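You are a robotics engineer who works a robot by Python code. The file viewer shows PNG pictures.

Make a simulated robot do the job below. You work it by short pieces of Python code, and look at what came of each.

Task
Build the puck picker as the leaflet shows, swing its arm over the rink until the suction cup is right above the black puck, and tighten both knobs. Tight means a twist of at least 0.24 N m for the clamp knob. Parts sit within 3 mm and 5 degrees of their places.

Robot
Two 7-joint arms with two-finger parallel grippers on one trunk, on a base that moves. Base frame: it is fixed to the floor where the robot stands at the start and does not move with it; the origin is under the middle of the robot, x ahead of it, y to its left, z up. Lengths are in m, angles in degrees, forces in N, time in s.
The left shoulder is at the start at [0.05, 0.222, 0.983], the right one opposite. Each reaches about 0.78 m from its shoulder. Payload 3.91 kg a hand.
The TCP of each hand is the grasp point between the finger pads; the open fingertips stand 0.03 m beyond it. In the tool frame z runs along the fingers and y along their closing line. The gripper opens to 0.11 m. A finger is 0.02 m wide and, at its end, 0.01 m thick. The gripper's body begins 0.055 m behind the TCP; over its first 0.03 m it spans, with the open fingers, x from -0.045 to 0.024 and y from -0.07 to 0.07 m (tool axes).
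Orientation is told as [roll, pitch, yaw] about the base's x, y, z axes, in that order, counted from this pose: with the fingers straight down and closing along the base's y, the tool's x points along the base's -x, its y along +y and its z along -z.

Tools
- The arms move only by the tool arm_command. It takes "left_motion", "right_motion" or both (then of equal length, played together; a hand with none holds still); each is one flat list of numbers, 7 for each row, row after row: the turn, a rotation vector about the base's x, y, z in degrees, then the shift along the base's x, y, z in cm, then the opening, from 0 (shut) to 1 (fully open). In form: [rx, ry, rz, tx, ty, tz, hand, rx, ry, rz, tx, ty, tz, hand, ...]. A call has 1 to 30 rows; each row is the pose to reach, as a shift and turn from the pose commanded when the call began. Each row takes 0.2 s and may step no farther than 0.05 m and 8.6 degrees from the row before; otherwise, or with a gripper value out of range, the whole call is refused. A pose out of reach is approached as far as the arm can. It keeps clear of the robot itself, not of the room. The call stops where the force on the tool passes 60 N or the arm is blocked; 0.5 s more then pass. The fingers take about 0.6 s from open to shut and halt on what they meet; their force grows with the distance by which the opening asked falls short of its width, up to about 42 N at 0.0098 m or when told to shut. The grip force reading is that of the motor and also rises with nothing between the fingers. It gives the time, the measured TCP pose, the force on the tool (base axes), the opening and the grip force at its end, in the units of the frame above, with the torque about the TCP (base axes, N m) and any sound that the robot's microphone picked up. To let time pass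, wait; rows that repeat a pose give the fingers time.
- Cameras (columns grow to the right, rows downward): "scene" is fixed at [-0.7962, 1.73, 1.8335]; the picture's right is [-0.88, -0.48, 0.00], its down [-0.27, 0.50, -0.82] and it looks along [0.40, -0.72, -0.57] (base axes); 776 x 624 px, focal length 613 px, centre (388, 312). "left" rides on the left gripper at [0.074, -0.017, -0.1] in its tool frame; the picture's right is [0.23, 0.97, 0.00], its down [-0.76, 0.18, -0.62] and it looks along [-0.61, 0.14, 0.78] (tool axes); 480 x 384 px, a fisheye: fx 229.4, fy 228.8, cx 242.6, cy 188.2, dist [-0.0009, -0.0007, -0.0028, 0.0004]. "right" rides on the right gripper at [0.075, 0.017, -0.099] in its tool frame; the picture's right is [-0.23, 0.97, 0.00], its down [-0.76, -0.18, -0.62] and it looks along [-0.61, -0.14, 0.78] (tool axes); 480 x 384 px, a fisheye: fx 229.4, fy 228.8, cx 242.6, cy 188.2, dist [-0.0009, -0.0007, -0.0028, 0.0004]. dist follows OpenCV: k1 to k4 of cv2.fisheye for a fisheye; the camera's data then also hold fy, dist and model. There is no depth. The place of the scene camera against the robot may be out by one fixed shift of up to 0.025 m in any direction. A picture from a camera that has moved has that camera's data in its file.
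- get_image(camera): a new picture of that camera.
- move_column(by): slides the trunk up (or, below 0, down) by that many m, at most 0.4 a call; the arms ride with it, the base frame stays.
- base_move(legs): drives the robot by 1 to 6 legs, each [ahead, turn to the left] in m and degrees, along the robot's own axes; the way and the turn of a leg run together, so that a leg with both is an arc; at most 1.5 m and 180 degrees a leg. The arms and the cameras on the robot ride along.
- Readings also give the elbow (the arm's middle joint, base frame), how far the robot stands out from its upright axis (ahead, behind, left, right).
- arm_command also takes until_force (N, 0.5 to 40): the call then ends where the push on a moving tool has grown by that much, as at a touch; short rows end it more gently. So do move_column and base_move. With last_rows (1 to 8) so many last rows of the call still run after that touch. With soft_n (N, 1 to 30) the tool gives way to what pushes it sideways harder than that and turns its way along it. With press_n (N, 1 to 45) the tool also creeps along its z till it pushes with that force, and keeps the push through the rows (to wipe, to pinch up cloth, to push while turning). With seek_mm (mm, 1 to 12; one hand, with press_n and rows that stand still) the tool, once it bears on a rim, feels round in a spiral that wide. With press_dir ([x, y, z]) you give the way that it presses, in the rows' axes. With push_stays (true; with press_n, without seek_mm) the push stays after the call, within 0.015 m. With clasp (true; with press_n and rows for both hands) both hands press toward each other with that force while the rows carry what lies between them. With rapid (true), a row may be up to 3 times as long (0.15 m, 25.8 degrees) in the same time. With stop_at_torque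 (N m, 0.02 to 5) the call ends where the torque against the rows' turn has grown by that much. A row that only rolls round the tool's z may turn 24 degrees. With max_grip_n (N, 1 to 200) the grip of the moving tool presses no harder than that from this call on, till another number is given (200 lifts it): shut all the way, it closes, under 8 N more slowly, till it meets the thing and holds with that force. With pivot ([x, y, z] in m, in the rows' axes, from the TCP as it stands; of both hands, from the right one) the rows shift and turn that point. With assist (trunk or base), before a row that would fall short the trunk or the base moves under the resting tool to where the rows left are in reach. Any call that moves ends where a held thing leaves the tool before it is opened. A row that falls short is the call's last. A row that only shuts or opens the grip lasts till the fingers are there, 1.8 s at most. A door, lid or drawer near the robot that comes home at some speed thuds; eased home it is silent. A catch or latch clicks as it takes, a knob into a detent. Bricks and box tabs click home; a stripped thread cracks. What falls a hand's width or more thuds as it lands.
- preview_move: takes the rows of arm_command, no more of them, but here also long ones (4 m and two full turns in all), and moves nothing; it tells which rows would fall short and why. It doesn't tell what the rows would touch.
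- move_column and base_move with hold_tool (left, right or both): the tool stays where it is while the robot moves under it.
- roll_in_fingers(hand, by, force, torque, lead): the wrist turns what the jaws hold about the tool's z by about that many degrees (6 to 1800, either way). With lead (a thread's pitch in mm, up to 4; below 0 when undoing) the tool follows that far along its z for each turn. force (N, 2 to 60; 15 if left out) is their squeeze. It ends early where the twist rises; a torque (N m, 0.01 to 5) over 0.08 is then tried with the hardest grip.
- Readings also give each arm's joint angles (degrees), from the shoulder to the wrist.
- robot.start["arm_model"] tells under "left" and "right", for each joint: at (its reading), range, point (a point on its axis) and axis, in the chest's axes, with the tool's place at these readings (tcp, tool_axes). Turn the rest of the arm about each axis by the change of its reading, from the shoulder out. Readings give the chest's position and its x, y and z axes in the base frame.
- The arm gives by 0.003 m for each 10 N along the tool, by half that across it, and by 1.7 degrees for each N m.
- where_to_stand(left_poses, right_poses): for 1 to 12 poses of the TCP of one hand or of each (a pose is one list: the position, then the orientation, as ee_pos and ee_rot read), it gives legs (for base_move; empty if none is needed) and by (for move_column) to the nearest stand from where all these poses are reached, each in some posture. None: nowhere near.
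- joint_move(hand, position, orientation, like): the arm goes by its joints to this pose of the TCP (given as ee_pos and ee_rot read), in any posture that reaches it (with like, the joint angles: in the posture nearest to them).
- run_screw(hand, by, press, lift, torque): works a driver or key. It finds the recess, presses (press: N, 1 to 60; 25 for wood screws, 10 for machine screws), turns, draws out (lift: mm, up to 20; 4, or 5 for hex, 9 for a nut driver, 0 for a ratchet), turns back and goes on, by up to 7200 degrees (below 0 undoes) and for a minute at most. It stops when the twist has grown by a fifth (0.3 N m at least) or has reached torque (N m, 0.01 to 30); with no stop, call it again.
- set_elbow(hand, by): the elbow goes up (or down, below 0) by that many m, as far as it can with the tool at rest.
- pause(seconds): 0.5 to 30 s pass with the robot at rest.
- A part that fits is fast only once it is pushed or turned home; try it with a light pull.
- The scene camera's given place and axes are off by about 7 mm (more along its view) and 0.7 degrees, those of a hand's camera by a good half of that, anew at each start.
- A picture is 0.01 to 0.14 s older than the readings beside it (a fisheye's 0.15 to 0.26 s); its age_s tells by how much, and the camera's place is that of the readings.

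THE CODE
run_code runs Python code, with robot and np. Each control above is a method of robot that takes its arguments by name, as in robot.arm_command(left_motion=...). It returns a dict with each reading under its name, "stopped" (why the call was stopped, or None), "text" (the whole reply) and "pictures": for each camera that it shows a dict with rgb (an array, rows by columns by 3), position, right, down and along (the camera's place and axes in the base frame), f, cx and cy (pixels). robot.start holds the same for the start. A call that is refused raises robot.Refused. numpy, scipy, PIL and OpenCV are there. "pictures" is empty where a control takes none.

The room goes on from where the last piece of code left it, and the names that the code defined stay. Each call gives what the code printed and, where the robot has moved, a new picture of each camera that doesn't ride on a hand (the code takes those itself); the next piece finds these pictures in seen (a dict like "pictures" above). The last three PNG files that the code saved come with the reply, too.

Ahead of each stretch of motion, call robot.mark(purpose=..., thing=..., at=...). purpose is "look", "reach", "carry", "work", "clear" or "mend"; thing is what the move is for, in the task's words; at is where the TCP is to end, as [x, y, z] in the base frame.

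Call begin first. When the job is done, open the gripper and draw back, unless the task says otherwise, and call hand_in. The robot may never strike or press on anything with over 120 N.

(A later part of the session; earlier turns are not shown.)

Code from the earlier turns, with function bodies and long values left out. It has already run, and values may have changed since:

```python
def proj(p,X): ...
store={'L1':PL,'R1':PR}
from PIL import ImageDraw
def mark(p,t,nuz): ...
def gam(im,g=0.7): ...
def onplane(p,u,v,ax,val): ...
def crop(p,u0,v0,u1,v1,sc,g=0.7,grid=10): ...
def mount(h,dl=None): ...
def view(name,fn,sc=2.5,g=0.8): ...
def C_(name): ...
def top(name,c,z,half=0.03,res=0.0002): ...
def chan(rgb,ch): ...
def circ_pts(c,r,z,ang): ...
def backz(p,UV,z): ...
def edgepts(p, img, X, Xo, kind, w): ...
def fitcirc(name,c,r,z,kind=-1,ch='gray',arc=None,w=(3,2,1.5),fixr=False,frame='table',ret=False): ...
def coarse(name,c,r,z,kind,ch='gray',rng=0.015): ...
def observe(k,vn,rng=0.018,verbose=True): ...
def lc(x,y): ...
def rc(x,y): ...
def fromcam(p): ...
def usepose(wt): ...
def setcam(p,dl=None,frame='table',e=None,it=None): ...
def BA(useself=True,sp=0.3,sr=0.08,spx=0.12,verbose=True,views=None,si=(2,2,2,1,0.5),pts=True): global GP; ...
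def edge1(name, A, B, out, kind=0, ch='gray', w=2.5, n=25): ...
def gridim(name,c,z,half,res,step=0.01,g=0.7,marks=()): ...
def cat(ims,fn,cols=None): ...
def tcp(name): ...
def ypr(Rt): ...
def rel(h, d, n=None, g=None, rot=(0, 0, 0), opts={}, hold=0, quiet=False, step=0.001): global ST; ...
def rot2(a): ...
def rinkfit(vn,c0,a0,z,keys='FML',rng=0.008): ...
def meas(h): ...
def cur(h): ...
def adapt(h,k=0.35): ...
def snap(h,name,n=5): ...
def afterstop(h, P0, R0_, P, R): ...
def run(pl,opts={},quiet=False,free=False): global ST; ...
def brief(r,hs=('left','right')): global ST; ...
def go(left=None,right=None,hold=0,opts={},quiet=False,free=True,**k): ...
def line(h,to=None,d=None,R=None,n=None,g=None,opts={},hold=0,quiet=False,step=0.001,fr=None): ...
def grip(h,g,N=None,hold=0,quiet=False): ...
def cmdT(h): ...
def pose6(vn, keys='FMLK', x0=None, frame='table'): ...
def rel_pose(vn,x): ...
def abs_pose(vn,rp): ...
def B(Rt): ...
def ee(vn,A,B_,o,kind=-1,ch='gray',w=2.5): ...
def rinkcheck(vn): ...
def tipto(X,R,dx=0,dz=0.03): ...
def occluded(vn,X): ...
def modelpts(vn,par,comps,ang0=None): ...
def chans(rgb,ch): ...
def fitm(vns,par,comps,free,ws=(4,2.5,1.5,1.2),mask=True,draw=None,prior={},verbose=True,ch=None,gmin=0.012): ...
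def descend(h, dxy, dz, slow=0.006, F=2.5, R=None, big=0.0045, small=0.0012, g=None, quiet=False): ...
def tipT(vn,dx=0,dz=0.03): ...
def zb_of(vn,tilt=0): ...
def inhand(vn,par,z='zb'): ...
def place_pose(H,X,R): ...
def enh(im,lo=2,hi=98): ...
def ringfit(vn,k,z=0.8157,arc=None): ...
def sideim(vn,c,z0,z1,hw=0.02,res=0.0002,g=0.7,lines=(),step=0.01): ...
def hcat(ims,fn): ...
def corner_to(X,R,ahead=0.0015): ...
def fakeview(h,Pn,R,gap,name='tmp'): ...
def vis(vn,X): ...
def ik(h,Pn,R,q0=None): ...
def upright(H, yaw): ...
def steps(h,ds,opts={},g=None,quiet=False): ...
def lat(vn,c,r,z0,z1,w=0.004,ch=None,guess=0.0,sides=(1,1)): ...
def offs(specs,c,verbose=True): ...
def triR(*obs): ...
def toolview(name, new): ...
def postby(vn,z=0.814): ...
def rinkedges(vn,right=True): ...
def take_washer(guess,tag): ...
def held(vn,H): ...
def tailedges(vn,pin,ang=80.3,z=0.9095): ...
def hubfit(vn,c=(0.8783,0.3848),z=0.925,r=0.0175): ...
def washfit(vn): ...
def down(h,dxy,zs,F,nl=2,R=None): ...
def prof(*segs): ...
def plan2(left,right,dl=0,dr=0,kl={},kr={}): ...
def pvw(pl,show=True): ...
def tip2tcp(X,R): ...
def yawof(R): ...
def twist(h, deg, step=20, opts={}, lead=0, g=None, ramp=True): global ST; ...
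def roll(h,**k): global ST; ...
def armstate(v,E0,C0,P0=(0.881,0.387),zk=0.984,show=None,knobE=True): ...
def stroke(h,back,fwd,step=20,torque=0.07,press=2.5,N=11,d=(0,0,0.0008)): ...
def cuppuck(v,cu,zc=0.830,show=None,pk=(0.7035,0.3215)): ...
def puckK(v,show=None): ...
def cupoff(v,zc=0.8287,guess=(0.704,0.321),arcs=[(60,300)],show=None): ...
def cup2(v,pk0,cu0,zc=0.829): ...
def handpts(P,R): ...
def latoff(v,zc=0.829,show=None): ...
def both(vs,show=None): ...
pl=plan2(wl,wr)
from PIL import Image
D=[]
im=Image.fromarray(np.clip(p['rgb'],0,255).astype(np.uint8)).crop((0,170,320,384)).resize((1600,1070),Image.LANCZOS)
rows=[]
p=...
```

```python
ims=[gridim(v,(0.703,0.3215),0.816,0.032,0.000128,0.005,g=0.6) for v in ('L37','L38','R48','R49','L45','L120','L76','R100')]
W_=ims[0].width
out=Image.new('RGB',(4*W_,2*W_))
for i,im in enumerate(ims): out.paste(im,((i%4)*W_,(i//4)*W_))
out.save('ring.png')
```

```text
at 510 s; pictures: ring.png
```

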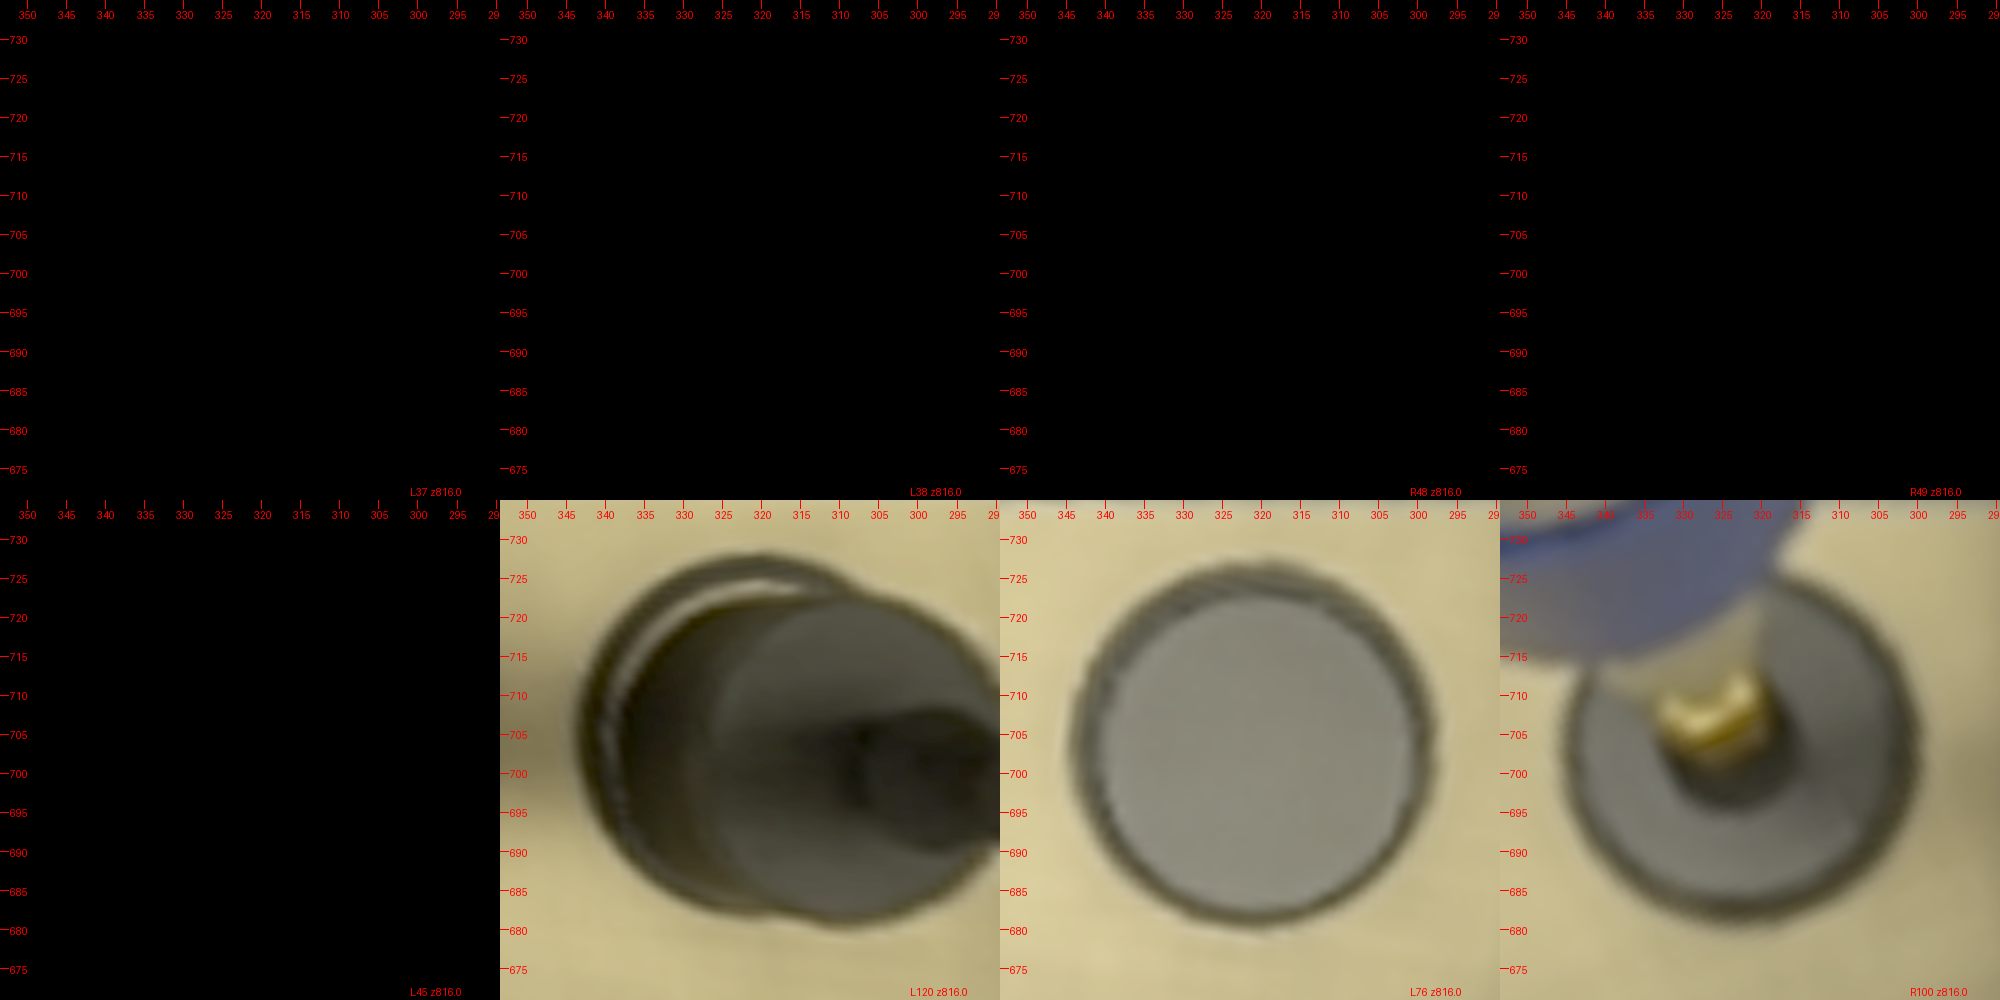

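```python
from scipy.ndimage import map_coordinates
def plane(v,c,z0=0.80,z1=0.90,half=0.035,res=0.00014):
    p=C_(v);cam=p['position'];d=np.array(c)-cam[:2];d/=np.linalg.norm(d);ex=np.array([d[1],-d[0]])
    s=np.arange(-half,half,res);z=np.arange(z1,z0,-res);S,Z=np.meshgrid(s,z)
    X=np.stack([c[0]+S*ex[0],c[1]+S*ex[1],Z],-1).reshape(-1,3);uv=proj(p,X)
    img=np.stack([map_coordinates(p['rgb'][...,k].astype(float),[uv[:,1],uv[:,0]],order=3).reshape(S.shape) for k in range(3)],-1)
    return img,s,z,ex
ims=[]
for v in ('L120','L121','R121','R120'):
    img,s,z,ex=plane(v,(0.702,0.320))
    im=Image.fromarray(gam(np.clip(img,0,255).astype(np.uint8),0.55));d=ImageDraw.Draw(im)
    for t in np.arange(-30,31,5):
        x=(t/1000-s[0])/0.00014;d.line((x,0,x,8),fill='red');d.text((x-6,9),str(t),fill='red')
    for t in np.arange(800,900,10):
        y=(z[0]-t/1000)/0.00014;d.line((0,y,8,y),fill='red');d.text((10,y-5),str(t),fill='red')
    d.text((400,690),v+str(ex.round(2)),fill='red');ims.append(im)
    g=img.mean(-1)
    # centre of the dark run in each row
    for zz in (0.812,0.816,0.820,0.824,0.828,0.840,0.845,0.85,0.855,0.86):
        i=int((z[0]-zz)/0.00014);ch=img[i,:,2] if zz>0.842 else g[i]
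        lo=ch[len(s)//2-15:len(s)//2+15].mean();hi=np.percentile(ch,85);th=(lo+hi)/2
        m=len(s)//2;a=m;b=m
        while a>0 and ch[a]<th:a-=1
        while b<len(s)-1 and ch[b]<th:b+=1
        print(v,zz,'%.1f %.1f  mid %.2f w %.1f'%(s[a]*1e3,s[b]*1e3,(s[a]+s[b])*500,(s[b]-s[a])*1e3))
cat(ims,'pl.png')
```

```text
L120 0.812 -20.9 21.7  mid 0.42 w 42.6
L120 0.816 -21.0 21.1  mid 0.07 w 42.1
L120 0.82 -23.7 19.9  mid -1.89 w 43.5
L120 0.824 -20.9 19.7  mid -0.56 w 40.6
L120 0.828 -19.5 18.3  mid -0.56 w 37.8
L120 0.84 -7.7 8.0  mid 0.14 w 15.7
L120 0.845 -2.2 15.7  mid 6.72 w 17.9
L120 0.85 -4.3 5.0  mid 0.35 w 9.4
L120 0.855 -20.0 11.9  mid -4.06 w 31.9
L120 0.86 -6.0 6.7  mid 0.35 w 12.7
L121 0.812 -25.6 22.4  mid -1.61 w 48.0
L121 0.816 -24.4 21.0  mid -1.68 w 45.4
L121 0.82 -21.3 20.3  mid -0.49 w 41.6
L121 0.824 -19.7 19.9  mid 0.07 w 39.6
L121 0.828 -17.4 17.6  mid 0.14 w 35.0
L121 0.84 -12.9 9.7  mid -1.61 w 22.5
L121 0.845 -2.5 7.0  mid 2.24 w 9.5
L121 0.85 -20.6 6.2  mid -7.21 w 26.7
L121 0.855 -5.5 7.3  mid 0.91 w 12.7
L121 0.86 -5.6 7.3  mid 0.84 w 12.9
R121 0.812 -23.0 24.4  mid 0.70 w 47.3
R121 0.816 -22.7 23.5  mid 0.42 w 46.2
R121 0.82 -22.0 22.5  mid 0.28 w 44.5
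R121 0.824 -21.3 21.7  mid 0.21 w 43.0
R121 0.828 -20.6 20.0  mid -0.28 w 40.6
R121 0.84 -16.0 14.1  mid -0.91 w 30.1
R121 0.845 -10.4 8.7  mid -0.84 w 19.0
R121 0.85 -7.8 3.5  mid -2.17 w 11.3
R121 0.855 -8.5 2.9  mid -2.80 w 11.5
R121 0.86 -8.8 3.5  mid -2.66 w 12.3
R120 0.812 -23.0 35.0  mid 6.02 w 58.0
R120 0.816 -22.7 35.0  mid 6.16 w 57.7
R120 0.82 -21.8 35.0  mid 6.58 w 56.8
R120 0.824 -21.1 35.0  mid 6.93 w 56.1
R120 0.828 -20.3 35.0  mid 7.35 w 55.3
R120 0.84 -17.1 35.0  mid 8.96 w 52.1
R120 0.845 -14.6 35.0  mid 10.22 w 49.6
R120 0.85 -10.6 35.0  mid 12.18 w 45.6
R120 0.855 -9.0 35.0  mid 13.02 w 44.0
R120 0.86 -9.1 35.0  mid 12.95 w 44.1
at 510 s; pictures: none, as the robot has not moved
```

```python
print([k for k in store if k[0]=='R'][-8:])
ims=[]
for v in ('L120','R121','R120','R112'):
    img,s,z,ex=plane(v,(0.702,0.320),z0=0.79,z1=0.93,half=0.034)
    im=Image.fromarray(gam(np.clip(img,0,255).astype(np.uint8),0.55));d=ImageDraw.Draw(im)
    for t in np.arange(-30,31,5):
        x=(t/1000-s[0])/0.00014;d.line((x,im.height-8,x,im.height),fill='red');d.text((x-6,im.height-20),str(t),fill='red')
    for t in np.arange(800,930,10):
        y=(z[0]-t/1000)/0.00014;d.line((0,y,8,y),fill='red');d.text((10,y-5),str(t),fill='red')
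    d.text((330,10),v+str(ex.round(2)),fill='red');ims.append(im)
out=Image.new('RGB',(sum(i.width for i in ims),ims[0].height));x=0
for i in ims: out.paste(i,(x,0));x+=i.width
out.save('side_final.png');print(out.size)
```

```text
['R107', 'R108', 'R109', 'R110', 'R111', 'R112', 'R120', 'R121']
(1944, 1001)
at 510 s; pictures: side_final.png
```

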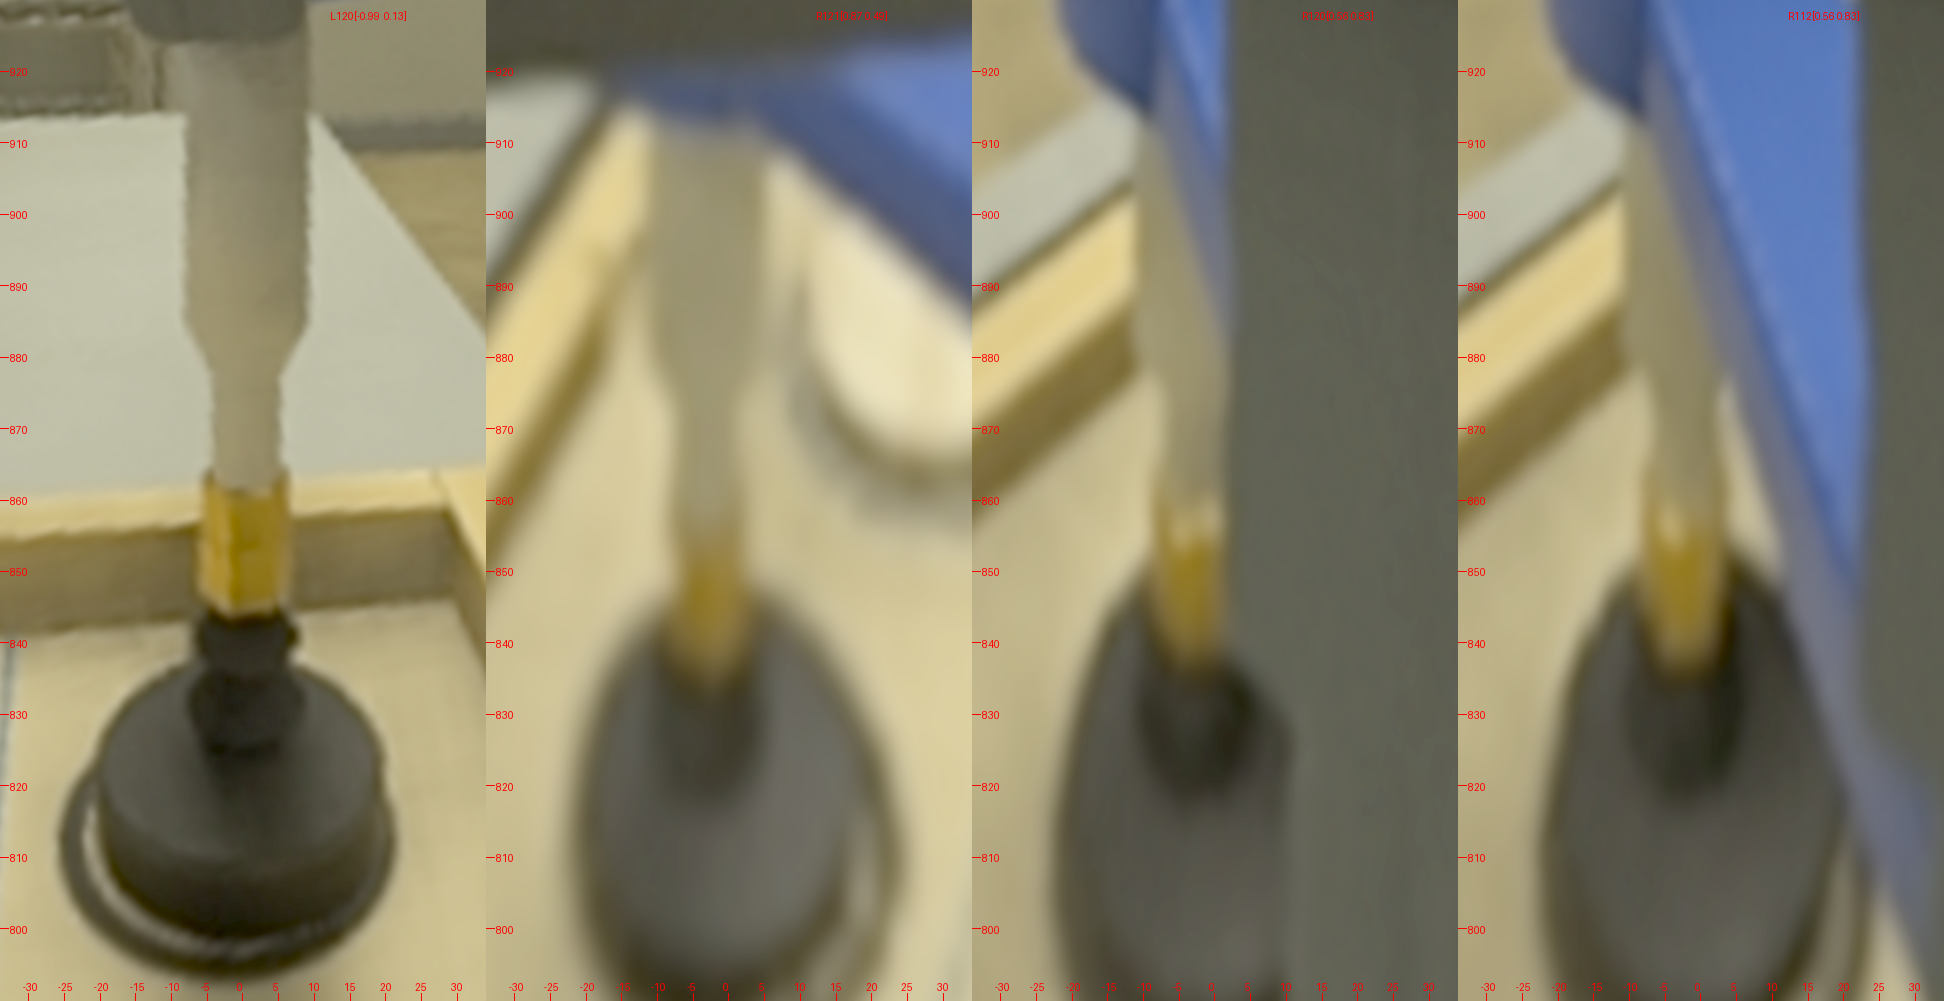

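Request:
hand_in()

```text
Handed in.
```

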